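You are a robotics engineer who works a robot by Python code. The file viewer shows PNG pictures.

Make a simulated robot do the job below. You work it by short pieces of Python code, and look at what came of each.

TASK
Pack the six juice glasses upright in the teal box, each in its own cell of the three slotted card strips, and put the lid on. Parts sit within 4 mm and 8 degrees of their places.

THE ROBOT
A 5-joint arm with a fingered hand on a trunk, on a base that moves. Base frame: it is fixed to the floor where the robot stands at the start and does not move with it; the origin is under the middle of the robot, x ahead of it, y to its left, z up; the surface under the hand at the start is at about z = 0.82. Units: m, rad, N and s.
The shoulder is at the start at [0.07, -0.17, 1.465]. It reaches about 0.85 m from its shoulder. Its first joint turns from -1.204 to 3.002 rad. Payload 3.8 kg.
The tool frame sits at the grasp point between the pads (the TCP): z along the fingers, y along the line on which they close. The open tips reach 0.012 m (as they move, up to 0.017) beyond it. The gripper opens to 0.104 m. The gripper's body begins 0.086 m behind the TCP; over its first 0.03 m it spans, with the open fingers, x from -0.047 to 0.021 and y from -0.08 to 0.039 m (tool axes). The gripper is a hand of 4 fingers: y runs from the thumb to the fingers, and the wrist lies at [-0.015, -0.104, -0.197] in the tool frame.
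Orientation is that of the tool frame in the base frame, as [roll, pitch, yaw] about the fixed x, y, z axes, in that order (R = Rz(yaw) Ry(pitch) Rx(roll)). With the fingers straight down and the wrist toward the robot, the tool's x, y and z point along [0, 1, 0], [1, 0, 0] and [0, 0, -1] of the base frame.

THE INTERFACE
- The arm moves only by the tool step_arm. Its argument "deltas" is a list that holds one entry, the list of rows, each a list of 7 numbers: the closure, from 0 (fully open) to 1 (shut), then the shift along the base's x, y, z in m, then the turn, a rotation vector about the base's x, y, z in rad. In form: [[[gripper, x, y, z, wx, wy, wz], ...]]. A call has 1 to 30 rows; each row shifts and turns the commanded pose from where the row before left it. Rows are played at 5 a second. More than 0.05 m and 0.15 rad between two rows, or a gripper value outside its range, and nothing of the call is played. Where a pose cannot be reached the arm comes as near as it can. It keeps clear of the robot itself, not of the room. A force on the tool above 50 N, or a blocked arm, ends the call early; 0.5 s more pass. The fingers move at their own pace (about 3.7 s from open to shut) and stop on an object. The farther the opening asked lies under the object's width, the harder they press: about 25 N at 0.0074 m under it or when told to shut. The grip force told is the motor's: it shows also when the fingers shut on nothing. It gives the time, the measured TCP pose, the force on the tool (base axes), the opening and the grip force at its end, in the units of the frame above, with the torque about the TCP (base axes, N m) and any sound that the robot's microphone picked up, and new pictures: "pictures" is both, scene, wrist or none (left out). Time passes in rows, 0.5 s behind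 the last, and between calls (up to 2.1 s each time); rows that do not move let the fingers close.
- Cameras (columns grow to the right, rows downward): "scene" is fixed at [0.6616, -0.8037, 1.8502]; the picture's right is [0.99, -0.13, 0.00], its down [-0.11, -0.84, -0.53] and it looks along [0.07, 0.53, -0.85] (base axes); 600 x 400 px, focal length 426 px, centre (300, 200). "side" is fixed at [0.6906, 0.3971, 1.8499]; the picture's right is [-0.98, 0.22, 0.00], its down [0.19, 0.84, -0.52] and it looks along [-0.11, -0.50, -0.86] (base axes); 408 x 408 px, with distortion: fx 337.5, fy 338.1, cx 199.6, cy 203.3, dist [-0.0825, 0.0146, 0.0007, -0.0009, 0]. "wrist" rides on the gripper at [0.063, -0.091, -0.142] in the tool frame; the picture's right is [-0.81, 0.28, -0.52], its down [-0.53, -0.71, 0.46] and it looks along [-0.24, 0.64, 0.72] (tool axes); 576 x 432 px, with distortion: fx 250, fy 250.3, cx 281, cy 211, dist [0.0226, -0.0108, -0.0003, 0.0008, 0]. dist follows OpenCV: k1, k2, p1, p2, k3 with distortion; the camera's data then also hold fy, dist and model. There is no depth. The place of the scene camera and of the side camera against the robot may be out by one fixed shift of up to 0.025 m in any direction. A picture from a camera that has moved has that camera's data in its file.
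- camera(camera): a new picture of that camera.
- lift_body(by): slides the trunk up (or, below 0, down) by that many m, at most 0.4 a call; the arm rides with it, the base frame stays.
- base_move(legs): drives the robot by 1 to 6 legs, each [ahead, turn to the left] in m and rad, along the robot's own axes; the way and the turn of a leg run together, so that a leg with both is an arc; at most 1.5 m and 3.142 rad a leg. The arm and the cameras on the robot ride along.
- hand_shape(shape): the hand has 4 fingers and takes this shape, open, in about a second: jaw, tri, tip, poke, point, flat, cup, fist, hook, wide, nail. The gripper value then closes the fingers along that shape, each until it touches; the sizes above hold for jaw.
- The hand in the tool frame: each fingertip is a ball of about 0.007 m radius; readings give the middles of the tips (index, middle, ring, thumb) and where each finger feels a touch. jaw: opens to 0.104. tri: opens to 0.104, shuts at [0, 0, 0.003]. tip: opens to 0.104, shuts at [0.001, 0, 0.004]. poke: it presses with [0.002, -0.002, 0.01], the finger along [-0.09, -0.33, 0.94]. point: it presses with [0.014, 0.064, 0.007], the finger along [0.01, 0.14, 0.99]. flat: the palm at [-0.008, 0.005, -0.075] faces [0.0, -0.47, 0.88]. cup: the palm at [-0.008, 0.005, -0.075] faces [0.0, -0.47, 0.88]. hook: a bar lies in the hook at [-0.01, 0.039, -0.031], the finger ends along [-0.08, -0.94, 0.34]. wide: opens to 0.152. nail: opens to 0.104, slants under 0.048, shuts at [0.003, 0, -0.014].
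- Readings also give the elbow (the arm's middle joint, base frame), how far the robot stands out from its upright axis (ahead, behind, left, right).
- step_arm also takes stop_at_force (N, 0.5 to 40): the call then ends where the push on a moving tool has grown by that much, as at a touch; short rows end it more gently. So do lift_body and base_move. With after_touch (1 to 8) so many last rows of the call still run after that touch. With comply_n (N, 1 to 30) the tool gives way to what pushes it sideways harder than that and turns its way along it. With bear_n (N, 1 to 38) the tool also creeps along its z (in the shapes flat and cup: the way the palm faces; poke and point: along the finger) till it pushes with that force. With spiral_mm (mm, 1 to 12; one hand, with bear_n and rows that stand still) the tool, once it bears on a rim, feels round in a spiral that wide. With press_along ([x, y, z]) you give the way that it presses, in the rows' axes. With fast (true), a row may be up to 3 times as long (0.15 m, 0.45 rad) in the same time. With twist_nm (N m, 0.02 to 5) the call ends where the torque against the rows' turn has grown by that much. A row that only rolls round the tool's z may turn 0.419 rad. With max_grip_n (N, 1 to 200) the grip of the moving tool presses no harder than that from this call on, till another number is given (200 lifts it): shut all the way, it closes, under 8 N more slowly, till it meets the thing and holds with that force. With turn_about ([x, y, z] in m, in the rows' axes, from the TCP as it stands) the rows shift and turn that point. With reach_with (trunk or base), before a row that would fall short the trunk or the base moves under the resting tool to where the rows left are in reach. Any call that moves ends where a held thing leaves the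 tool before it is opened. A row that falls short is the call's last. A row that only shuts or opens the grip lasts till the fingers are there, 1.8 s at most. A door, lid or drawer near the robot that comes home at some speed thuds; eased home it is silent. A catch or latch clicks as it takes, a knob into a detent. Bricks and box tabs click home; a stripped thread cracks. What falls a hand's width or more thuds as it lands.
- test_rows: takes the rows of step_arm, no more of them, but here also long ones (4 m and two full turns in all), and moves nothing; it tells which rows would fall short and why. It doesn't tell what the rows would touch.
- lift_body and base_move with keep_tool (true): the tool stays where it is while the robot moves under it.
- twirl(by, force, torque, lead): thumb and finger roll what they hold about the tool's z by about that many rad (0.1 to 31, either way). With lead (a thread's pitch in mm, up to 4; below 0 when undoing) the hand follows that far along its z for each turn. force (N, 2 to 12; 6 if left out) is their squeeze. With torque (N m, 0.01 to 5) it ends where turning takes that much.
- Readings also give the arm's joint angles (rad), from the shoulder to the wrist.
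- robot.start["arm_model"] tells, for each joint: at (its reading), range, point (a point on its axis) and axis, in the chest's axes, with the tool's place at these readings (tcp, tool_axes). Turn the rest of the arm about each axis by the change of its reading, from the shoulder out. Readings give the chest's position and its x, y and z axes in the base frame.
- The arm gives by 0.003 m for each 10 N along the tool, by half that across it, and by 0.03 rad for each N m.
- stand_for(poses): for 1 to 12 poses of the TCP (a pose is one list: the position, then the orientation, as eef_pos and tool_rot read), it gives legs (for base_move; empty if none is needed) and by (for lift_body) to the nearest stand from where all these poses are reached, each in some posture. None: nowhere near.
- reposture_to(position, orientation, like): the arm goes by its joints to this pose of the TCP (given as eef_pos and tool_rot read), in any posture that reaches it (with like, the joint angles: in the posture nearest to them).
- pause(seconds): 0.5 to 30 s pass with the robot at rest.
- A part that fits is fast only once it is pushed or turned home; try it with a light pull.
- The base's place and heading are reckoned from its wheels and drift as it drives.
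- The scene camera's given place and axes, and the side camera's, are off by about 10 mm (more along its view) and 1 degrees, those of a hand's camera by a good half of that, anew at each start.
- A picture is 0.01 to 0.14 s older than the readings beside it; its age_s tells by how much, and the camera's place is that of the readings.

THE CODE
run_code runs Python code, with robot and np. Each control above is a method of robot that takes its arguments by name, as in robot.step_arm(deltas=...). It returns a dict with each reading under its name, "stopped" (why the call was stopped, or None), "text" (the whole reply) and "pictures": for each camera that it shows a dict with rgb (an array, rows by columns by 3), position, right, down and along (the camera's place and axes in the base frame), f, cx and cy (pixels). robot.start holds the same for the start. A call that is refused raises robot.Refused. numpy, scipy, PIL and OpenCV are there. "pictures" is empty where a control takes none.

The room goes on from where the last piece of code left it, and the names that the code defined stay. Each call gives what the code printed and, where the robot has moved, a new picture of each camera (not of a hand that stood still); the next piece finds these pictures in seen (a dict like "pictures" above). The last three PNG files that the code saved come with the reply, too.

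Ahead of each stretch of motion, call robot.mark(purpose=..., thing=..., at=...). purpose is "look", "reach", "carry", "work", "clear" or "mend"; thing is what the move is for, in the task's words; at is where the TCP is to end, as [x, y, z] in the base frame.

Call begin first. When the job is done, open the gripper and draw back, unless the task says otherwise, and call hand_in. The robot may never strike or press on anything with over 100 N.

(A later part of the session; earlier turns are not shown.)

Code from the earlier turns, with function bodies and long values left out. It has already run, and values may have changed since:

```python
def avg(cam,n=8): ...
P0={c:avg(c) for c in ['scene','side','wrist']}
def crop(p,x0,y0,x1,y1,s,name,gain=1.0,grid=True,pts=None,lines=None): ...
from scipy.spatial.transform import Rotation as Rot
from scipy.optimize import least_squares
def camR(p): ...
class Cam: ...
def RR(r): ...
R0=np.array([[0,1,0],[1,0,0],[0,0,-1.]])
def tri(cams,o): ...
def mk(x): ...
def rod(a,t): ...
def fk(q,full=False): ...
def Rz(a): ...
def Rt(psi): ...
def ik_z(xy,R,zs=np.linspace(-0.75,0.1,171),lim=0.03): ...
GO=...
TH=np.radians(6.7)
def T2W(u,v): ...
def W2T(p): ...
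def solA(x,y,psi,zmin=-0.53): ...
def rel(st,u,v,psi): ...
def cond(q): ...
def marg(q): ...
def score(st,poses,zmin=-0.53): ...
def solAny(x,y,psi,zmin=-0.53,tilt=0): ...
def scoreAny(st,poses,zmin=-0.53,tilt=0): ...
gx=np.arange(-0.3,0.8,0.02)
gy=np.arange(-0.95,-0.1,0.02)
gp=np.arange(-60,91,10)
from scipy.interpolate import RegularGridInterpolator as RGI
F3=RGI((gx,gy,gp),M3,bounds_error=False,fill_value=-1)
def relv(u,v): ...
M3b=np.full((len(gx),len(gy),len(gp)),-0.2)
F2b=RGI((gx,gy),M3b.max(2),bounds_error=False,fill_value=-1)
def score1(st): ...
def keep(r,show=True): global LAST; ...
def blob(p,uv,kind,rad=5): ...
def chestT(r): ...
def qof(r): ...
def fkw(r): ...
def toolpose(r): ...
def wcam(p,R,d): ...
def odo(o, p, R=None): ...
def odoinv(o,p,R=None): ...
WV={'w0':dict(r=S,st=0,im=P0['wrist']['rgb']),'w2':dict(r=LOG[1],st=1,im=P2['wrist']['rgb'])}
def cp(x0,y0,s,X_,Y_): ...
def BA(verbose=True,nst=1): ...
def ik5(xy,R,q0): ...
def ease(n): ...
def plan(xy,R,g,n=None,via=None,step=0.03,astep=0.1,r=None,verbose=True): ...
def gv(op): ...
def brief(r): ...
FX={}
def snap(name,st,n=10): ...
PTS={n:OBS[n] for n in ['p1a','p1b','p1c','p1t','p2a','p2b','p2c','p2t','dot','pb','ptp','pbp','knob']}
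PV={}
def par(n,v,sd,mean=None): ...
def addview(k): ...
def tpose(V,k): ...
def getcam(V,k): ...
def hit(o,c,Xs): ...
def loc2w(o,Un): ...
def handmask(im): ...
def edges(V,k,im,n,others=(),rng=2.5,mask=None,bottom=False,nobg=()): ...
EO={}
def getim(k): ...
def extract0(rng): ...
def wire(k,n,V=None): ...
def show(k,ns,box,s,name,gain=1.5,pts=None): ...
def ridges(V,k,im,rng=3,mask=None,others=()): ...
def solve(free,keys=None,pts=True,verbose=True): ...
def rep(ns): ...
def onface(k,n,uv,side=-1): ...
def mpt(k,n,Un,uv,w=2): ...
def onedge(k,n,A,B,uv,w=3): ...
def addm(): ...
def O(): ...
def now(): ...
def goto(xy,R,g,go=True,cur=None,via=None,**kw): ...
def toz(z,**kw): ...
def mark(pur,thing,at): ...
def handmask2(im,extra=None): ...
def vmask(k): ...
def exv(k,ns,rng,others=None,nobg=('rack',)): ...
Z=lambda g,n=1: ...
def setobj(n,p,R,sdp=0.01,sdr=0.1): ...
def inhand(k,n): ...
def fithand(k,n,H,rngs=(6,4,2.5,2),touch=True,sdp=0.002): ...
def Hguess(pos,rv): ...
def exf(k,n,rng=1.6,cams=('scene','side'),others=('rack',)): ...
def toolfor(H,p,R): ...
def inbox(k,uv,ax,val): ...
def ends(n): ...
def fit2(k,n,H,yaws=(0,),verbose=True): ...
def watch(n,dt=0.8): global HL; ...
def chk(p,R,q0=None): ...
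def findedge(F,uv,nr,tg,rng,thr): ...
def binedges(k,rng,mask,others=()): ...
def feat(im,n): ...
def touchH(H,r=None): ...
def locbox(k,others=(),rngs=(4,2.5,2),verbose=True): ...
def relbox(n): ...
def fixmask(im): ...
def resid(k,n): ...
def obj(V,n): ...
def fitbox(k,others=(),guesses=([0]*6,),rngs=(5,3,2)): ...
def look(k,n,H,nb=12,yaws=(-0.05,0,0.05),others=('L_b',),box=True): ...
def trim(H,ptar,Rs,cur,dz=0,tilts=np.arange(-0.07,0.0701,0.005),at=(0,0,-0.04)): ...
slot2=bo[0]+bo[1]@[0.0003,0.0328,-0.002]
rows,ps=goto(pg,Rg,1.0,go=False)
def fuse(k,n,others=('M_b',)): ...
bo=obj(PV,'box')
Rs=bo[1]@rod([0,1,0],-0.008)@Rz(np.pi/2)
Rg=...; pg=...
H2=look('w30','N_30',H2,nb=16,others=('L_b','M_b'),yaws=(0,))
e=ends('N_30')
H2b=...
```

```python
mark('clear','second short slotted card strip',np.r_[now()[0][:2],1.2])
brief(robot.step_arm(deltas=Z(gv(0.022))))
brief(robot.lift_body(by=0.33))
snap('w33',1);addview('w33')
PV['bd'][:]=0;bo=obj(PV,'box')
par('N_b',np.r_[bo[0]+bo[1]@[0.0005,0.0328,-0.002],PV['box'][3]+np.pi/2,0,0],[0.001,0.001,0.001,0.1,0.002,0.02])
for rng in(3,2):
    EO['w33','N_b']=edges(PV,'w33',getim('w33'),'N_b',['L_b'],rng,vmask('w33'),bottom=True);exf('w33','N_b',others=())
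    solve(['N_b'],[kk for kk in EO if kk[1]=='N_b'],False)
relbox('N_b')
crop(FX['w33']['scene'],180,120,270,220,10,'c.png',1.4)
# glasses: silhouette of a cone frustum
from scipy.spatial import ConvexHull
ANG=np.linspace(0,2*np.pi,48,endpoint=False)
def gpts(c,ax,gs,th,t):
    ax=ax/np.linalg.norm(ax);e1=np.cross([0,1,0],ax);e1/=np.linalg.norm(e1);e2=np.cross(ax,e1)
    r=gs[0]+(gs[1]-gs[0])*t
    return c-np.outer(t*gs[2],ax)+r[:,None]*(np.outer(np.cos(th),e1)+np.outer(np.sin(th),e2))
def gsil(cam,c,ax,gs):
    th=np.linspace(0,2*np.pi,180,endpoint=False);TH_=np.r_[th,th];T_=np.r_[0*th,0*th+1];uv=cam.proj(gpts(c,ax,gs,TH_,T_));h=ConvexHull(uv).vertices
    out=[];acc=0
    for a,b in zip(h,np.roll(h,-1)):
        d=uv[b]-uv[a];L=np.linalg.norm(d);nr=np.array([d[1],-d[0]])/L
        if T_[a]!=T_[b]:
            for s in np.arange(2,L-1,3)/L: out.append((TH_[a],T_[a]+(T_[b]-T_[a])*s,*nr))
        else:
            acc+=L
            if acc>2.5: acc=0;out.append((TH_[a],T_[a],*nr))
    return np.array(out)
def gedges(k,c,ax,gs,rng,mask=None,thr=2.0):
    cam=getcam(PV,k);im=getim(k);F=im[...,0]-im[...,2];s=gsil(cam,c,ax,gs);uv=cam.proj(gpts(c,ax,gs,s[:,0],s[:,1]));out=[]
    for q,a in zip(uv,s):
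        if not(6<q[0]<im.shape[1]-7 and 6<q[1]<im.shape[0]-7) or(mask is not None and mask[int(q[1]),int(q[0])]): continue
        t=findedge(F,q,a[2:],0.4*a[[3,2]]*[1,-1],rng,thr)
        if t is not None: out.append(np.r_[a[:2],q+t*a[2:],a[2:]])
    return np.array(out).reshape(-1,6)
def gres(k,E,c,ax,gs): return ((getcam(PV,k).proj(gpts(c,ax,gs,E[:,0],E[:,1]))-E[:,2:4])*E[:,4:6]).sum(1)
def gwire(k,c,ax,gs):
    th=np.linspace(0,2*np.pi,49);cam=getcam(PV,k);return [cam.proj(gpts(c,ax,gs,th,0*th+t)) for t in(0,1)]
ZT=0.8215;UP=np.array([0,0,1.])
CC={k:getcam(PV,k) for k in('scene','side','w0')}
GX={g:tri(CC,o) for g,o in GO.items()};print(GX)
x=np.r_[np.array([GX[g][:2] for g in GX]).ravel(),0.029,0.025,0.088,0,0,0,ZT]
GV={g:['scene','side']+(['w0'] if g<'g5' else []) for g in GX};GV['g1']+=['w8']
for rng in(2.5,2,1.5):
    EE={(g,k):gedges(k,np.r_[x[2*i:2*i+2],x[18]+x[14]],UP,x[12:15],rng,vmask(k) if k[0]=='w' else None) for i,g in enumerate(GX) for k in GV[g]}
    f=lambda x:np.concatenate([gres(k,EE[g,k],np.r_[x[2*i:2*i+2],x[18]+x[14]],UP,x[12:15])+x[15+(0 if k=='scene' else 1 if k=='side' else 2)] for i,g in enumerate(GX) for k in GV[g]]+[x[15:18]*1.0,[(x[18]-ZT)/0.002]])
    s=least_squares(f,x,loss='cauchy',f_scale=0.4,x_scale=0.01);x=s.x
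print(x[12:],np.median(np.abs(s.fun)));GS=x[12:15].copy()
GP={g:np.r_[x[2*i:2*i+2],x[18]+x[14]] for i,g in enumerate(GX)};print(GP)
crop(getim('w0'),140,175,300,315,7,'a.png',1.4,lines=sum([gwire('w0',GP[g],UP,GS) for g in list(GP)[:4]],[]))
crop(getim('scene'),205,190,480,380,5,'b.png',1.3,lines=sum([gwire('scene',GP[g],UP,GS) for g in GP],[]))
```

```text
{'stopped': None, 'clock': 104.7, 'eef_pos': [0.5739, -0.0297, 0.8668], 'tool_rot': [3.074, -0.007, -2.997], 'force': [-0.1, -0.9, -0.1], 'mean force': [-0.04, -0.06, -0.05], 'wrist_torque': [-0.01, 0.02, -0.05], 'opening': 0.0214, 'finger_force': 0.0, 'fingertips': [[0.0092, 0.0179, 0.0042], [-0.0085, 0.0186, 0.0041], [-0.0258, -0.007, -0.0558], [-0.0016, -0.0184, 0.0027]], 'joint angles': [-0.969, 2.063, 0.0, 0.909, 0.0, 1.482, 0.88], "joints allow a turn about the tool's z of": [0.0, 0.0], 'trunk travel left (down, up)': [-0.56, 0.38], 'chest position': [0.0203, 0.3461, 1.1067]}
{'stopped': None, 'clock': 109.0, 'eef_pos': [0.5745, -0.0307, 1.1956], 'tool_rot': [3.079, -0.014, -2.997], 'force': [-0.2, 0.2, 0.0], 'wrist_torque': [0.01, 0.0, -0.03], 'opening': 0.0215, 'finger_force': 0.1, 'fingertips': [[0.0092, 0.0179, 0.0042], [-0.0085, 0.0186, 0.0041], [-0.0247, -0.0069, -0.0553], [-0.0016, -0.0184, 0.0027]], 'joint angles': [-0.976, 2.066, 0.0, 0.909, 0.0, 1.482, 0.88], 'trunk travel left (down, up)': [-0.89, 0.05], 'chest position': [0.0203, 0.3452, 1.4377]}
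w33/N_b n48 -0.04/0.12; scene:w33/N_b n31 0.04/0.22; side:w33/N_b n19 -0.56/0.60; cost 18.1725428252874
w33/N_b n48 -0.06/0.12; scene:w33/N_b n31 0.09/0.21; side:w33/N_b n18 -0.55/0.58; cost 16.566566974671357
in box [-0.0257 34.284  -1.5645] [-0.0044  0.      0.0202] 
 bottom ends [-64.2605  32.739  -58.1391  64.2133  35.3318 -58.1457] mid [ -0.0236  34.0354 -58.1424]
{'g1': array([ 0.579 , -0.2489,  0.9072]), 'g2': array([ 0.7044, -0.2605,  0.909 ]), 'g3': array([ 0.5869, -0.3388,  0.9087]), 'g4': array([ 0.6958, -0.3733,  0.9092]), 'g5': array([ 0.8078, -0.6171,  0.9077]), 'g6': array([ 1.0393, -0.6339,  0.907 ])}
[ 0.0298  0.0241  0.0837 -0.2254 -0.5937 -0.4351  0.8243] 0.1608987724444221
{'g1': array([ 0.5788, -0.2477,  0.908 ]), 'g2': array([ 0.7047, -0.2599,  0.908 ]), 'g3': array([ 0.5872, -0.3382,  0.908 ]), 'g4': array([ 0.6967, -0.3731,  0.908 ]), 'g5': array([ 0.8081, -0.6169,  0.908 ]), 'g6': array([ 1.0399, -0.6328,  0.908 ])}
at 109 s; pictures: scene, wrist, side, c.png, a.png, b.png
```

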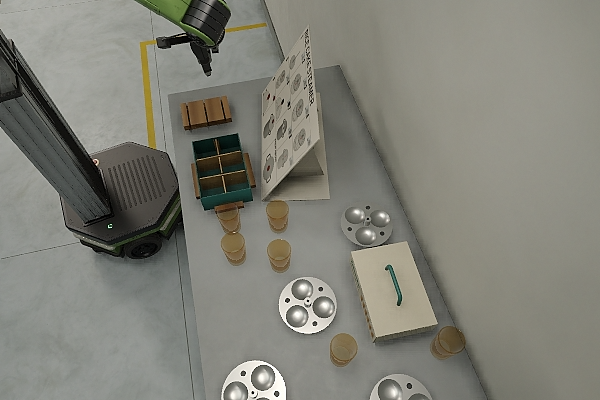

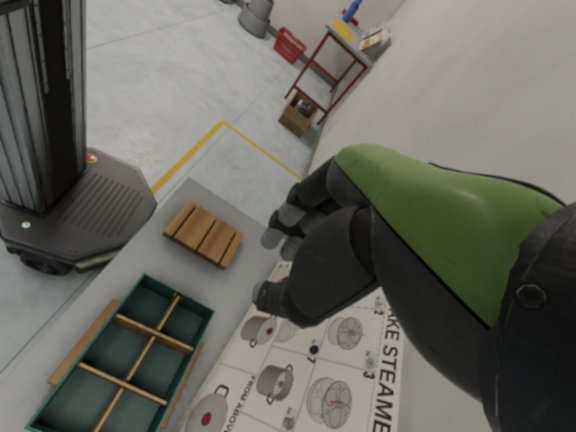

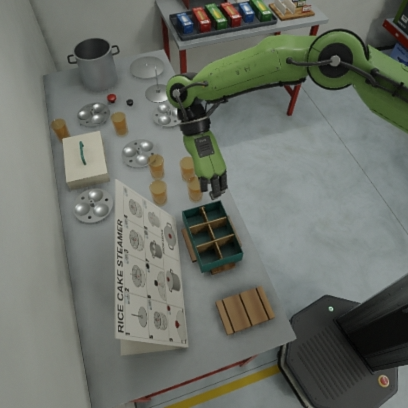

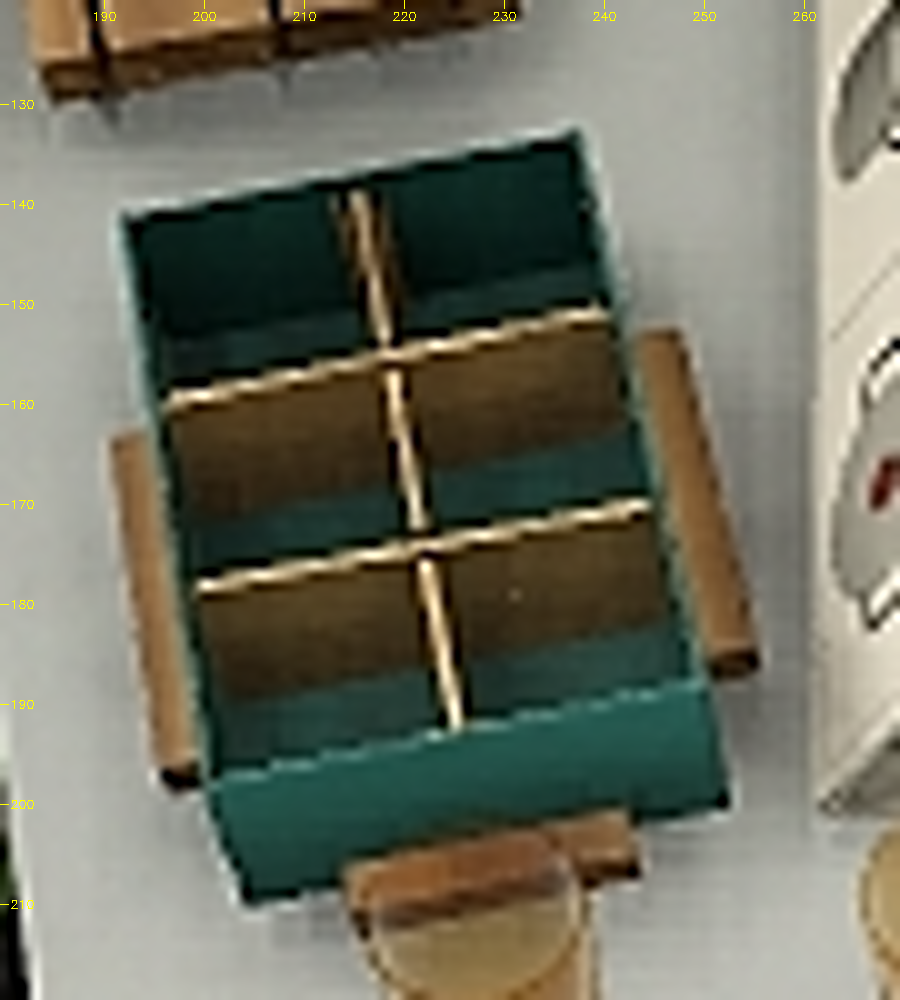

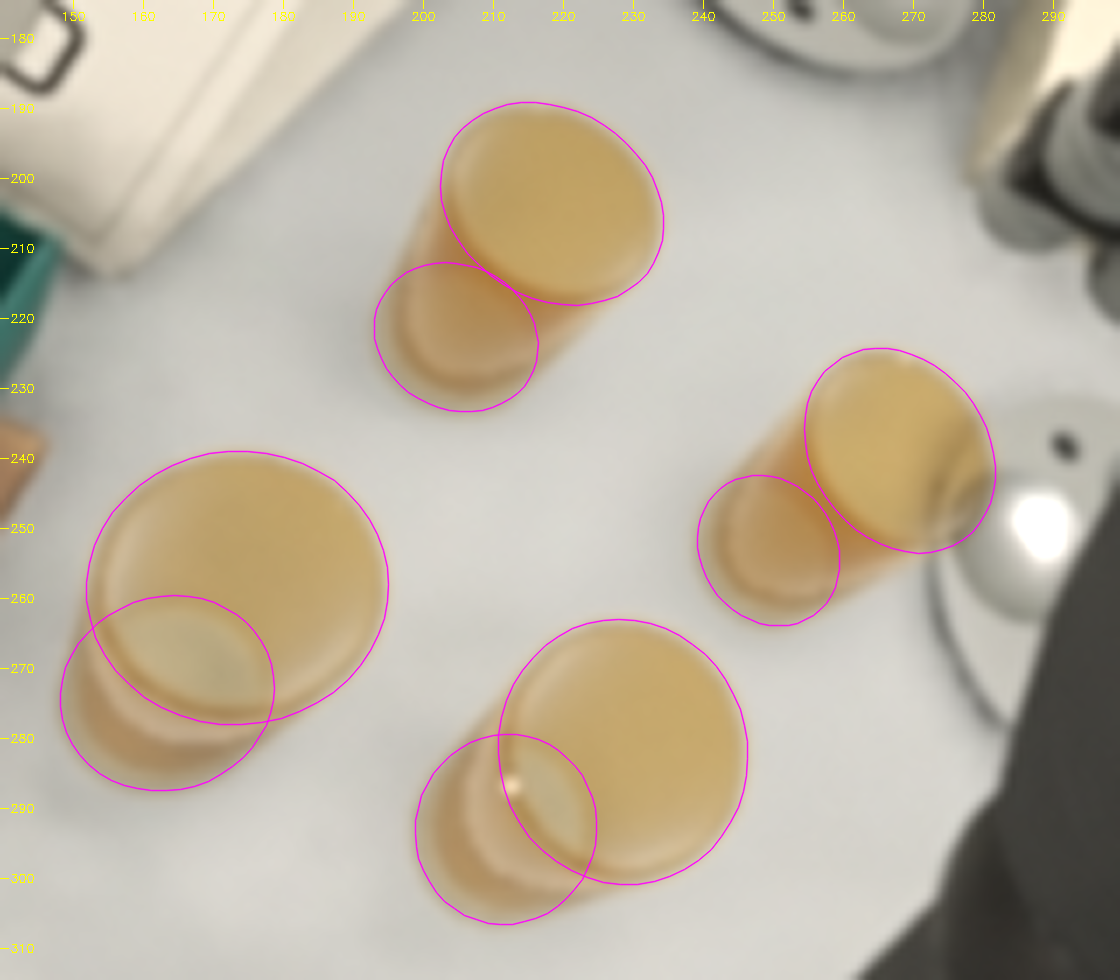

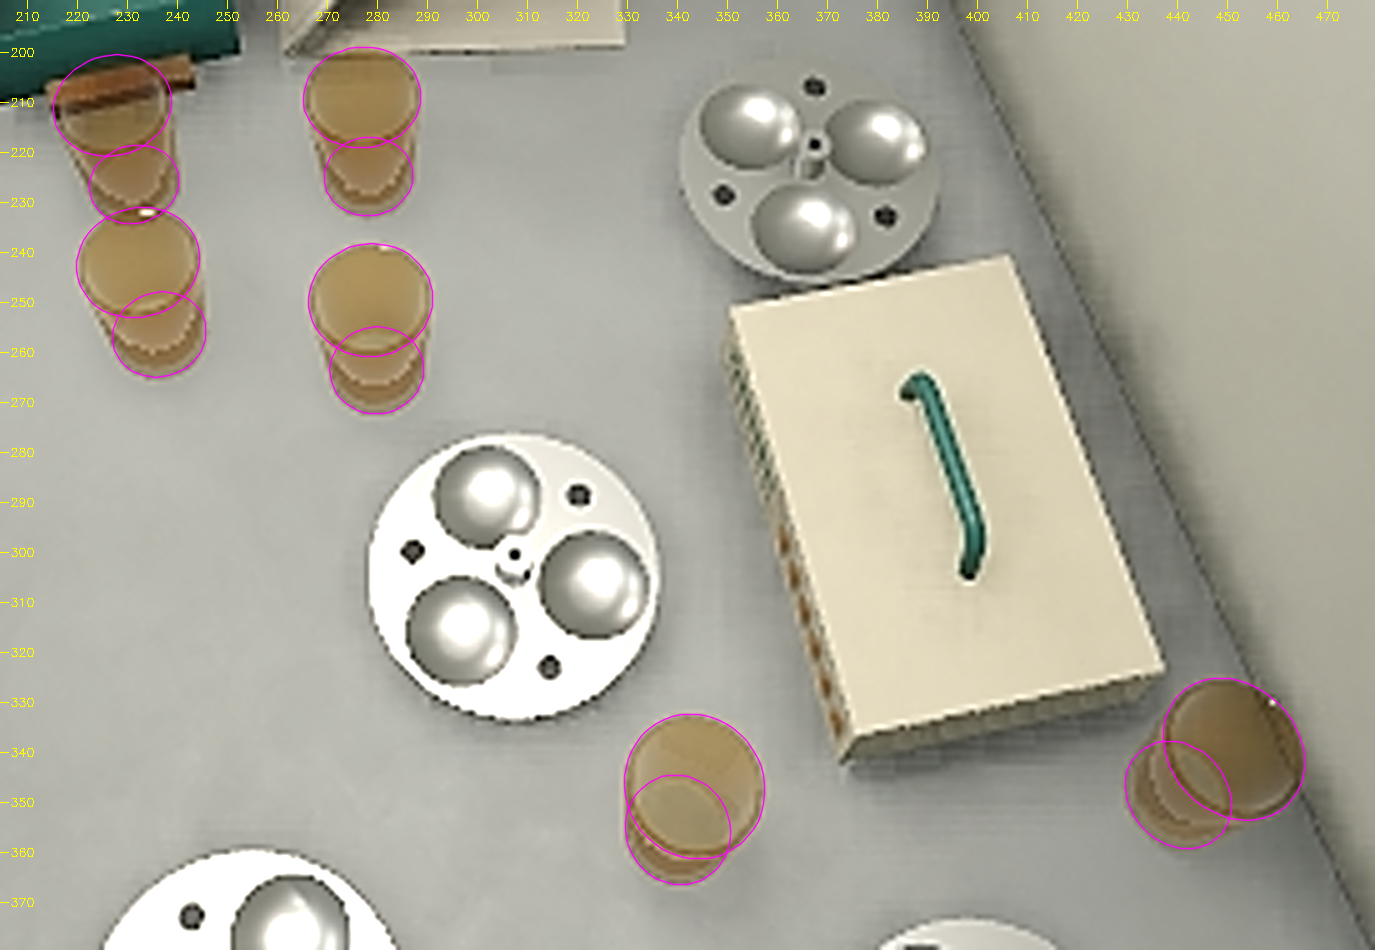

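```python
c=getcam(PV,'w2');print('baseboard foot',[W2T(c.onz(uv,0)) for uv in[(0,122),(100,199),(156,246)]])
print('board top if u=1.05',[ (lambda d:(c.t+d*(1.05-W2T(c.t)[0])/W2T(d)[0])[2])(c.ray(uv)) for uv in[(0,108),(163,240)]])
c=getcam(PV,'scene');print('table back',[W2T(c.onz(uv,ZT)) for uv in[(339,65),(487,399)]],'front',[W2T(c.onz(uv,ZT)) for uv in[(167.5,94),(205.5,399)]])
G={g:W2T(GP[g]) for g in GP};bc=W2T(bo[0]);print(G,bc)
cells=[(bc[0]+a*0.0332,bc[1]+b*0.0665) for b in (-1,0,1) for a in (-1,1)]
U,V,H=np.meshgrid(np.arange(0.05,0.221,0.005),np.arange(-0.8,-0.4,0.005),np.arange(60,110,1.),indexing='ij')
SG={g:F2b(np.stack(relv(*G[g]),-1)) for g in G}
for pcs in ([100,100,130,130,130,130],[141,141,141,141,100,100]):
  SC=[F3(np.stack(relv(*c_)+(pc-H,),-1)) for c_,pc in zip(cells,pcs)]
  for gs in (['g1','g2','g3','g4'],['g1','g2','g3','g4','g5'],list(G)):
    sc=np.min(SC+[SG[g] for g in gs],0)
    s_=np.where(np.hypot(U-0.96,V+0.751)<0.84,sc,-2); i=np.unravel_index(s_.argmax(),s_.shape); print(pcs[2],len(gs),round(s_[i],3),round(U[i],3),round(V[i],3),H[i],[round(a[i],2) for a in SC],[round(SG[g][i],2) for g in G])
```

```text
baseboard foot [array([1.018 , 1.2176]), array([1.0266, 0.6933]), array([1.0158, 0.3553])]
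board top if u=1.05 [np.float64(0.04157116055603427), np.float64(0.025534071013815884)]
table back [array([1.0201, 0.2319]), array([ 1.0142, -0.8739])] front [array([0.4237, 0.236 ]), array([ 0.4199, -0.7207])]
{'g1': array([ 0.5459, -0.3135]), 'g2': array([ 0.6696, -0.3403]), 'g3': array([ 0.5437, -0.4044]), 'g4': array([ 0.6484, -0.4518]), 'g5': array([ 0.7306, -0.707 ]), 'g6': array([ 0.9589, -0.7498])} [ 0.5499 -0.1422]
130 4 0.239 0.13 -0.635 95.0 [np.float64(0.28), np.float64(0.28), np.float64(0.34), np.float64(0.32), np.float64(0.3), np.float64(0.24)] [np.float64(0.27), np.float64(0.31), np.float64(0.25), np.float64(0.24), np.float64(-0.17), np.float64(-0.2)]
130 5 0.123 0.145 -0.55 83.0 [np.float64(0.29), np.float64(0.29), np.float64(0.38), np.float64(0.36), np.float64(0.21), np.float64(0.19)] [np.float64(0.26), np.float64(0.31), np.float64(0.23), np.float64(0.23), np.float64(0.12), np.float64(-0.2)]
130 6 -0.12 0.165 -0.525 79.0 [np.float64(0.26), np.float64(0.3), np.float64(0.35), np.float64(0.37), np.float64(-0.11), np.float64(0.14)] [np.float64(0.24), np.float64(0.28), np.float64(0.19), np.float64(0.23), np.float64(0.12), np.float64(-0.12)]
141 4 0.268 0.14 -0.695 99.0 [np.float64(0.29), np.float64(0.27), np.float64(0.32), np.float64(0.27), np.float64(0.28), np.float64(0.28)] [np.float64(0.29), np.float64(0.32), np.float64(0.27), np.float64(0.28), np.float64(-0.06), np.float64(-0.2)]
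141 5 0.195 0.125 -0.665 91.0 [np.float64(0.34), np.float64(0.31), np.float64(0.26), np.float64(0.2), np.float64(0.24), np.float64(0.28)] [np.float64(0.3), np.float64(0.31), np.float64(0.26), np.float64(0.31), np.float64(0.2), np.float64(-0.2)]
141 6 0.101 0.17 -0.655 89.0 [np.float64(0.37), np.float64(0.34), np.float64(0.14), np.float64(0.15), np.float64(0.1), np.float64(0.24)] [np.float64(0.29), np.float64(0.31), np.float64(0.25), np.float64(0.29), np.float64(0.1), np.float64(0.13)]
at 109 s; pictures: none, as the robot has not moved
```

```python
def bestpose(st,uv,psis,tilts=(0,),zmin=-0.58):
    b=None
    for ps in psis:
        for tl in tilts:
            x_,y_,a=rel(st,uv[0],uv[1],ps)
            for z,q in ik_z((x_,y_),Rt(a)@rod([1,0,0],tl),zs=np.linspace(-0.7,-0.1,61),lim=0):
                if z>zmin and q[0]<0.2 and q[1]>0.6:
                    sc=min(marg(q)+0.08,cond(q))
                    if b is None or sc>b[0]: b=(round(float(sc),2),int(ps),tl,round(float(z),2))
    return b
for st in[(0.17,-0.655,89),(0.16,-0.65,88),(0.165,-0.64,87),(0.16,-0.64,86),(0.175,-0.645,88),(0.15,-0.65,87)]:
    print(st);print('  cells',[bestpose(st,c_,[141] if i<4 else range(70,131,5)) for i,c_ in enumerate(cells)])
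    print('  tilt ',[bestpose(st,c_,[141] if i<4 else range(70,131,5),(-0.08,0,0.08)) for i,c_ in enumerate(cells)])
    print('  glass',[bestpose(st,G[g],range(0,150,5)) for g in G])
```

```text
(0.17, -0.655, 89)
  cells [(0.38, 141, 0, -0.31), (0.37, 141, 0, -0.33), (0.2, 141, 0, -0.18), (0.23, 141, 0, -0.2), (0.16, 110, 0, -0.17), (0.27, 105, 0, -0.21)]
  tilt  [(0.38, 141, -0.08, -0.3), (0.37, 141, -0.08, -0.31), (0.24, 141, 0.08, -0.21), (0.26, 141, 0.08, -0.23), (0.2, 110, -0.08, -0.14), (0.31, 100, -0.08, -0.21)]
  glass [(0.29, 105, 0, -0.43), (0.31, 90, 0, -0.48), (0.25, 100, 0, -0.5), (0.3, 90, 0, -0.56), (0.25, 95, 0, -0.58), (0.22, 20, 0, -0.46)]
(0.16, -0.65, 88)
  cells [(0.38, 141, 0, -0.31), (0.36, 141, 0, -0.32), (0.18, 141, 0, -0.17), (0.2, 141, 0, -0.19), (0.15, 110, 0, -0.16), (0.27, 105, 0, -0.2)]
  tilt  [(0.38, 141, 0, -0.31), (0.36, 141, 0, -0.32), (0.23, 141, 0.08, -0.2), (0.25, 141, 0.08, -0.22), (0.2, 105, -0.08, -0.16), (0.31, 95, -0.08, -0.22)]
  glass [(0.29, 105, 0, -0.43), (0.31, 85, 0, -0.48), (0.25, 95, 0, -0.5), (0.3, 90, 0, -0.55), (0.29, 90, 0, -0.58), (0.23, 20, 0, -0.44)]
(0.165, -0.64, 87)
  cells [(0.38, 141, 0, -0.31), (0.37, 141, 0, -0.32), (0.17, 141, 0, -0.16), (0.22, 141, 0, -0.19), (0.13, 110, 0, -0.15), (0.25, 105, 0, -0.2)]
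  tilt  [(0.38, 141, 0.08, -0.32), (0.37, 141, -0.08, -0.31), (0.22, 141, 0.08, -0.2), (0.25, 141, 0.08, -0.22), (0.18, 105, -0.08, -0.16), (0.31, 100, -0.08, -0.2)]
  glass [(0.29, 100, 0, -0.43), (0.3, 90, 0, -0.48), (0.25, 95, 0, -0.5), (0.29, 90, 0, -0.56), (0.28, 90, 0, -0.58), (0.24, 20, 0, -0.45)]
(0.16, -0.64, 86)
  cells [(0.37, 141, 0, -0.3), (0.36, 141, 0, -0.31), (0.05, 141, 0, -0.1), (0.15, 141, 0, -0.16), (0.1, 105, 0, -0.16), (0.22, 105, 0, -0.18)]
  tilt  [(0.37, 141, 0.08, -0.31), (0.36, 141, 0, -0.31), (0.16, 141, 0.08, -0.16), (0.22, 141, 0.08, -0.2), (0.15, 105, -0.08, -0.13), (0.27, 100, -0.08, -0.18)]
  glass [(0.29, 105, 0, -0.43), (0.31, 85, 0, -0.47), (0.26, 95, 0, -0.5), (0.29, 85, 0, -0.56), (0.27, 90, 0, -0.57), (0.24, 20, 0, -0.44)]
(0.175, -0.645, 88)
  cells [(0.38, 141, 0, -0.31), (0.37, 141, 0, -0.33), (0.19, 141, 0, -0.17), (0.24, 141, 0, -0.2), (0.14, 110, 0, -0.16), (0.26, 105, 0, -0.21)]
  tilt  [(0.38, 141, 0.08, -0.32), (0.37, 141, 0, -0.33), (0.24, 141, 0.08, -0.2), (0.27, 141, 0.08, -0.23), (0.18, 110, -0.08, -0.13), (0.31, 100, -0.08, -0.21)]
  glass [(0.29, 105, 0, -0.43), (0.3, 90, 0, -0.48), (0.24, 100, 0, -0.5), (0.29, 90, 0, -0.56), (0.24, 95, 0, -0.58), (0.23, 25, 0, -0.45)]
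(0.15, -0.65, 87)
  cells [(0.37, 141, 0, -0.3), (0.35, 141, 0, -0.31), (0.1, 141, 0, -0.13), (0.13, 141, 0, -0.15), (0.13, 105, 0, -0.17), (0.24, 105, 0, -0.18)]
  tilt  [(0.37, 141, 0.08, -0.31), (0.35, 141, 0, -0.31), (0.19, 141, 0.08, -0.17), (0.21, 141, 0.08, -0.19), (0.18, 100, -0.08, -0.18), (0.29, 95, -0.08, -0.21)]
  glass [(0.3, 100, 0, -0.43), (0.31, 85, 0, -0.47), (0.26, 95, 0, -0.5), (0.29, 90, 0, -0.55), (0.28, 90, 0, -0.57), (0.24, 15, 0, -0.44)]
at 109 s; pictures: none, as the robot has not moved
```

```python
Z3=np.full(M3b.shape,np.nan)
for i,x_ in enumerate(gx):
    for j,y_ in enumerate(gy):
        for k,ps in enumerate(gp):
            if M3b[i,j,k]>-0.1: Z3[i,j,k]=solA(x_,y_,np.radians(ps),zmin=-0.575)[0]
FZ=RGI((gx,gy,gp),Z3,bounds_error=False,fill_value=np.nan);F3b=RGI((gx,gy,gp),M3b,bounds_error=False,fill_value=-1)
U,V,H=np.meshgrid(np.arange(-0.15,0.221,0.01),np.arange(-0.7,0.2,0.01),np.arange(10,111,2.),indexing='ij')
t1=np.degrees(np.arctan2(0.334-V,0.067-U));t2=np.degrees(np.arctan2(V+0.65,U-0.17))%360
turn=abs(t1-10.7)+abs(t1-H)+abs(t2-H)+abs(t2-87)
for nm,pcs,pg_ in(('front',[39,39,39,39],25),('side',[141,141,105,105],90)):
    A=[np.stack(relv(*c_)+(pc-H,),-1) for c_,pc in zip(cells[2:],pcs)]+[np.stack(relv(*G[g])+(pg_-H,),-1) for g in list(G)[:4]]
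    m=np.min([F3b(a) for a in A],0);zz=np.array([FZ(a) for a in A]);zr=np.abs(zz[:4].mean(0)-zz[4:].mean(0))
    sc=np.nan_to_num(m-0.5*zr-0.0005*turn,nan=-9)
    for i in np.argsort(-sc.ravel())[:4]:
        i=np.unravel_index(i,sc.shape);print(nm,round(U[i],2),round(V[i],2),H[i],'m',round(m[i],3),'turn',round(turn[i]),zz[(slice(None),)+i].round(2))
```

```text
front -0.06 -0.08 44.0 m 0.269 turn 184 [-0.44 -0.41 -0.39 -0.38 -0.51 -0.4  -0.52 -0.38]
front -0.07 -0.09 46.0 m 0.264 turn 181 [-0.44 -0.41 -0.4  -0.38 -0.51 -0.4  -0.52 -0.38]
front -0.03 -0.04 36.0 m 0.275 turn 198 [-0.42 -0.39 -0.37 -0.35 -0.49 -0.38 -0.5  -0.36]
front -0.04 -0.05 40.0 m 0.268 turn 190 [-0.44 -0.41 -0.39 -0.37 -0.5  -0.39 -0.51 -0.37]
side -0.03 -0.45 80.0 m 0.243 turn 178 [-0.36 -0.3  -0.35 -0.3  -0.52 -0.44 -0.55 -0.47]
side -0.02 -0.45 80.0 m 0.242 turn 177 [-0.37 -0.31 -0.35 -0.31 -0.52 -0.45 -0.56 -0.49]
side -0.01 -0.45 80.0 m 0.241 turn 175 [-0.37 -0.32 -0.35 -0.32 -0.53 -0.46 -0.56 -0.5 ]
side -0.03 -0.46 80.0 m 0.247 turn 181 [-0.35 -0.28 -0.33 -0.29 -0.51 -0.44 -0.55 -0.48]
at 109 s; pictures: none, as the robot has not moved
```

```python
def stand():
    c,Rc=odo(O(),*chestT(LAST));return np.r_[W2T(c),np.degrees(np.arctan2(Rc[1,0],Rc[0,0])-TH)]
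s1=stand();print(s1)
d=s1[:2]-[-0.05,-0.05];th=np.degrees(np.arctan2(d[1],d[0]))
mark('reach','first juice glass',GP['g1']-[0,0,0.01])
brief(robot.base_move(legs=[[0,float(np.radians(th-s1[2]))],[-float(np.linalg.norm(d)),0],[0,float(np.radians(40-th))]]))
ST=2;par('odo2',PV['odo1'],0.05)
snap('w34',2);addview('w34');print(stand())
crop(getim('w34'),0,0,576,432,2,'a.png',1.4,lines=wire('w34','bin')+wire('w34','rack'))
```

```text
[ 0.0685  0.3329 10.422 ]
{'stopped': None, 'clock': 116.0, 'eef_pos': [0.6256, -0.0866, 1.1965], 'tool_rot': [3.079, -0.011, -2.455], 'force': [-0.6, -0.3, -0.3], 'wrist_torque': [-0.03, -0.02, -0.03], 'opening': 0.0215, 'finger_force': 0.0, 'fingertips': [[0.0092, 0.0179, 0.0042], [-0.0085, 0.0186, 0.0041], [-0.0247, -0.0069, -0.0553], [-0.0016, -0.0184, 0.0027]], 'joint angles': [-0.974, 2.066, 0.0, 0.908, 0.0, 1.484, 0.881], 'trunk travel left (down, up)': [-0.89, 0.05], 'chest position': [-0.0408, -0.0505, 1.4377]}
[-0.0406 -0.0524 41.4948]
at 116 s; pictures: scene, wrist, side, a.png
```

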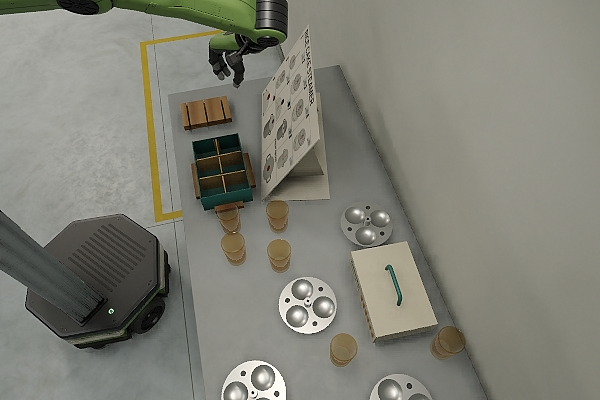

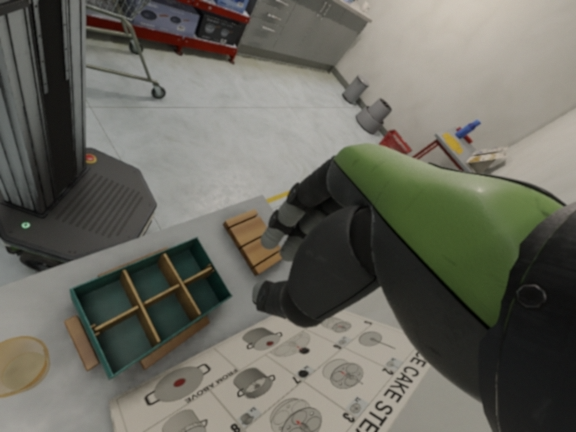

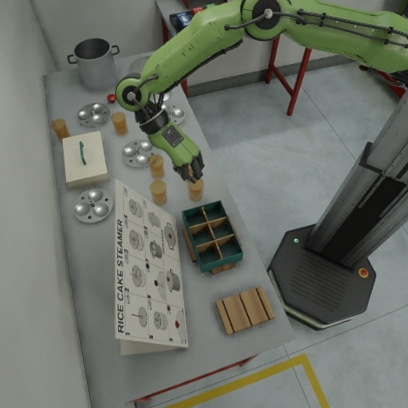

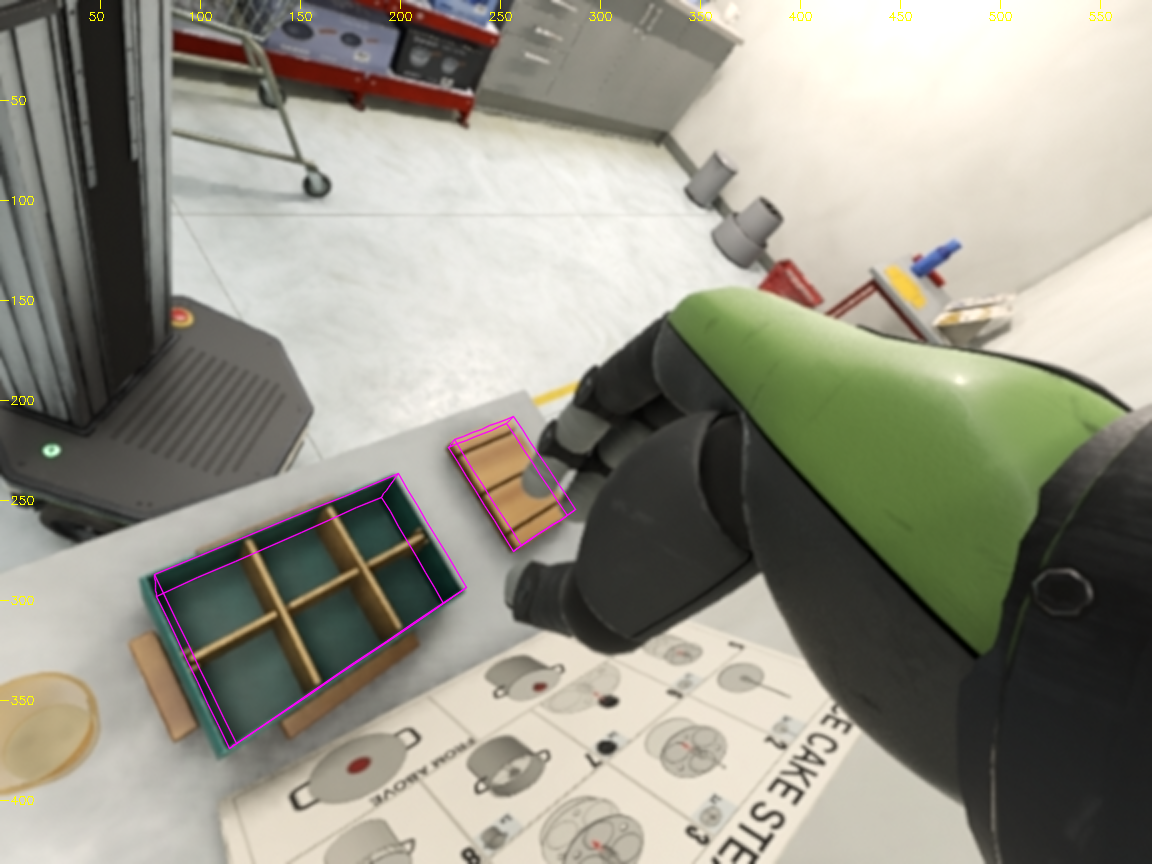

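```python
STR=['L_b','M_b','N_b']
for k in('w26','w33'): fitbox(k,STR)
PV['bd'][:]=0
PTS['dot']['w34']=tuple(blob({'rgb':getim('w34')},(179.5,382.5),'btn',8))
def register(k,odn,box=True,rack=True,init=None):
    if init:
        d=np.mean([Xw-getcam(PV,k).onz(uv,Xw[2]) for Xw,uv in init],0);PV[odn][:2]+=d[:2];print('shift',d)
    m=vmask(k)
    for rng in(5,3,2):
        if box: EO[k,'bin']=binedges(k,rng,m,STR)
        if rack: EO[k,'rack']=edges(PV,k,getim(k),'rack',(),rng,m)
        s_=solve([odn,'e'+k],[kk for kk in EO if kk[0] in WV and WV[kk[0]]['st']==WV[k]['st']],False,rng==2)
    print(PV[odn],s_[odn],PV['e'+k],stand())
register('w34','odo2',init=[(PV['Xdot'],PTS['dot']['w34'])])
print(getcam(PV,'w34').proj(PV['Xdot'])-PTS['dot']['w34'])
def basepose(k,led_sc,led_sd,btn_sd):
    cs={c:getcam(PV,c) for c in('scene','side')}
    def m(sc,sd_,a,b,c):
        l=tri(cs,{'scene':blob({'rgb':sc},a,'led'),'side':blob({'rgb':sd_},b,'led')});d=cs['side'].onz(blob({'rgb':sd_},c,'btn',7),0.256)-cs['side'].onz(blob({'rgb':sd_},b,'led'),0.25);return l,np.arctan2(d[1],d[0])
    l0,h0=m(P0['scene']['rgb'],P0['side']['rgb'],(78,303.6),(321,243),(351,312));l,h=m(FX[k]['scene'],FX[k]['side'],led_sc,led_sd,btn_sd)
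    print('base by cameras',W2T(l-Rz(h-h0)@l0),np.degrees(h-h0-TH))
basepose('w34',(111,311),(296,240),(363,273))
cs={c:getcam(PV,c) for c in('scene','side')}
PT1=tri(cs,{'scene':(319.5,138),'side':(115.2,178.2)});PT2=PV['Xptp'];PB2=PV['Xpbp'];PB1=PB2+PT1-PT2;print(PT1,PT2,PB1,PB2)
gg=np.linspace(0,1,40);POST=np.array([PB1+a*(PB2-PB1)+b*(PT1-PB1) for a in gg for b in gg])
def handsph(op):
    h=op/2+0.008;S_=[]
    for x_ in(0.009,-0.009): S_+=[(x_,h,0.0035,0.008),(x_,0.8*h+0.014,-0.013,0.0095),(x_,0.55*h+0.028,-0.04,0.011),(x_,0.035,-0.075,0.014)]
    S_+=[(0,-h,0.003,0.008),(0,-0.9*h-0.008,-0.016,0.011),(0,-0.6*h-0.02,-0.045,0.015),(0,-0.045,-0.08,0.022),(-0.026,0.02,-0.04,0.011),(-0.027,0.035,-0.06,0.012),(-0.013,0.005,-0.105,0.036),(-0.013,-0.04,-0.135,0.04),(-0.015,-0.104,-0.197,0.055),(0.06,-0.088,-0.152,0.028)]
    return np.array(S_)
ONT=dict(GP)
def clear(rows,op,held=None,skip=()):
    p,R=now();res={}
    for row in rows[0]:
        for sub in range(2):
            p=p+Rz(O()[2])@np.array(row[1:4])/2;R=Rot.from_rotvec(Rz(O()[2])@np.array(row[4:])/2).as_matrix()@R
            S_=handsph(op);Xs=p+S_[:,:3]@R.T;rr=S_[:,3]
            if held is not None: Xs=np.vstack([Xs,p+held@R.T]);rr=np.r_[rr,np.zeros(len(held))]
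            def put(n,d): res[n]=min(res.get(n,9),round(float((d-rr).min()),3))
            put('poster',np.linalg.norm(Xs[:,None]-POST,axis=2).min(1));put('table',Xs[:,2]-ZT);put('wall',1.03-(Xs@Rz(TH))[:,0])
            for n,o in(('box',obj(PV,'bout')),('lid',obj(PV,'lid')),('handle',(PV['lid'][:3]+[0,0,0.035],Rz(PV['lid'][3]),np.array([0.012,0.1,0.04])))):
                if n in skip: continue
                a=(Xs-o[0])@o[1];e=np.c_[np.abs(a[:,:2])-o[2][:2]/2,a[:,2]];put(n,np.linalg.norm(np.maximum(e,0),axis=1)+np.minimum(e.max(1),0))
            for n,c_,r_ in[(g,c_,0.03) for g,c_ in ONT.items() if g not in skip]+[('pl1',PV['Xp1t'],0.072),('pl2',PV['Xp2t'],0.072)]:
                e=np.c_[np.linalg.norm(Xs[:,:2]-c_[:2],axis=1)-r_,Xs[:,2]-c_[2]];put(n,np.linalg.norm(np.maximum(e,0),axis=1)+np.minimum(e.max(1),0))
    print({k:v for k,v in res.items() if v<0.06});return min(res.values())
def vrows(dz): return [[[0,0,0,dz/8,0,0,0]]*8]
def cat(*a): return [sum([b[0] for b in a],[])]
PS=lambda deg:Rt(TH+np.radians(deg))
rows,ps=goto(GP['g1'],PS(39),gv(0.08),go=False)
clear(cat(rows,vrows(0.898-ps[-1,2])),0.08)
```

```text
box moved [ 0.6523  0.6634 -0.8774] [ 0.0103 -0.0102 -0.0025] score 56.962891042085275
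box moved [-0.4515  1.8829 -3.6793] [ 0.0047 -0.01   -0.0037] score 59.379933315796116
shift [-0.0006  0.0053  0.    ]
w34/bin n76 0.07/0.17; w34/rack n14 -0.20/0.29; cost 8.507091279923207
[ 0.0064 -0.0049 -0.0045] [0.0007 0.0006 0.002 ] [-0.      0.      0.0003  0.      0.0001  0.    ] [-0.0405 -0.0483 41.5727]
[ 0.0745 -0.2022]
base by cameras [-0.0407 -0.0462] 41.71833253871109
[ 0.817  -0.1912  1.0856] [0.8544 0.2264 1.0842] [ 0.6662 -0.1775  0.825 ] [0.7037 0.2401 0.8237]
n 20 z [1.188 1.175 1.159 1.142 1.124 1.106 1.088 1.07  1.053 1.036 1.02  1.006 0.992 0.98  0.969 0.96  0.952 0.945 0.94  0.937] q [-0.918   1.3098  1.2992  0.2443  1.3463] marg 0.165 cond 0.229
{'box': 0.027, 'g1': 0.01, 'g2': 0.054, 'g3': 0.029}
at 116 s; pictures: scene, wrist, side
```

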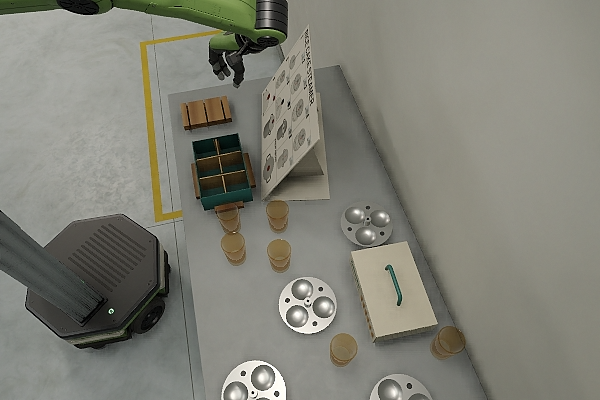

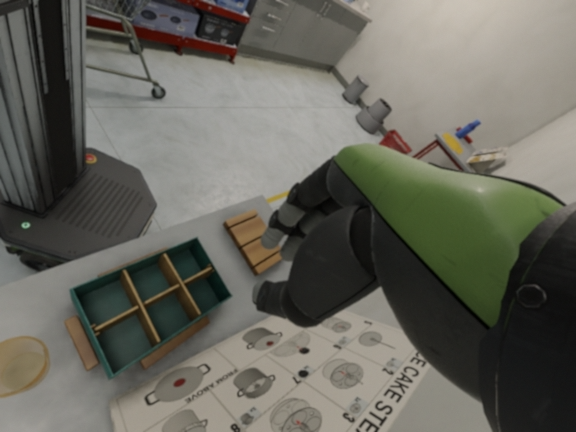

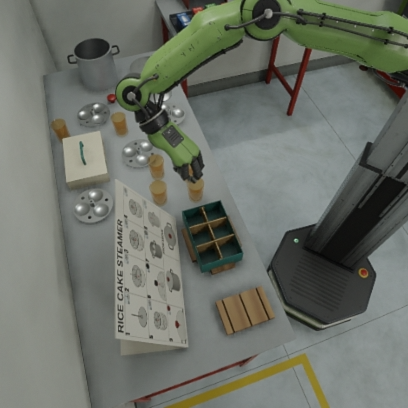

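```python
goto(GP['g1'],PS(39),gv(0.08))
GS=np.array([0.0298,0.0241,0.0837])
def gfit(k,c0,ax0=UP,free='xy',views=None,rngs=(4,2.5,2),sdc=0.004):
    views=views or [k];x=np.zeros(5)
    un=lambda x:(c0+x[:3],ax0+[x[3],x[4],0])
    pri=np.array([sdc,sdc,1e-5,1e-5,1e-5] if free=='xy' else [sdc,sdc,0.002,0.1,0.1])
    for rng in rngs:
        EE={v:gedges(v,*un(x),GS,rng if v[0]=='w' else min(rng,2),vmask(v) if v[0]=='w' else fixmask(getim(v))) for v in views}
        bs={v:-0.43 if v[0]=='w' else -0.22 if v[:2]=='sc' else -0.59 for v in views}
        def f(x):
            e=np.concatenate([gres(v,EE[v],*un(x),GS)+bs[v] for v in views]);return np.r_[np.sign(e)*np.sqrt(np.log1p((e/0.6)**2)),x/pri]
        s=least_squares(f,x,x_scale=0.01);x=s.x
    print('glass fit n',[len(EE[v]) for v in views],'med %.2f'%np.median(np.abs(s.fun[:-5])*0.6),'shift',x[:3]*1000,'tilt',x[3:]+ax0[:2])
    return un(x)
snap('w35',2);addview('w35')
cg,_=gfit('w35',GP['g1']);p,R=tpose(PV,'w35');print('glass in tool',(cg-p)@R*1000)
fitbox('w35',STR);PV['bd'][:]=0
crop(getim('w35'),0,100,440,432,3,'a.png',1.5,lines=gwire('w35',cg,UP,GS)+wire('w35','bin'))
```

```text
n 20 z [1.188 1.175 1.159 1.142 1.124 1.106 1.088 1.07  1.053 1.036 1.02  1.006 0.992 0.98  0.969 0.96  0.952 0.945 0.94  0.937] q [-0.918   1.3098  1.2992  0.2443  1.3463] marg 0.165 cond 0.229
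{'stopped': None, 'clock': 120.4, 'eef_pos': [0.5731, -0.2437, 0.936], 'tool_rot': [3.14, 0.002, 2.374], 'force': [0.2, 0.2, 0.1], 'wrist_torque': [0.01, -0.02, 0.02], 'opening': 0.0811, 'finger_force': 0.0, 'fingertips': [[0.0092, 0.046, 0.0045], [-0.0095, 0.0459, 0.0043], [-0.0247, -0.0069, -0.0553], [0.0, -0.048, 0.0031]], 'joint angles': [-0.916, 1.306, 0.0, 1.3, 0.0, 0.239, 1.34], "joints allow a turn about the tool's z of": [0.0, 0.0], 'trunk travel left (down, up)': [-0.89, 0.05], 'chest position': [-0.0418, -0.0499, 1.4377]}
err [-0.396  -0.2918] [-0.0009 -0.0032  0.0004] z 0.9360289939649048
glass fit n [1] med 0.00 shift [ 0.0924 -0.0555  0.    ] tilt [-0.  0.]
glass in tool [-0.103   0.4667 28.0649]
box moved [ 0.1864 -0.6344 -1.4533] [-0.0009 -0.0042 -0.0012] score 47.631996088952626
at 120 s; pictures: scene, wrist, side, a.png
```

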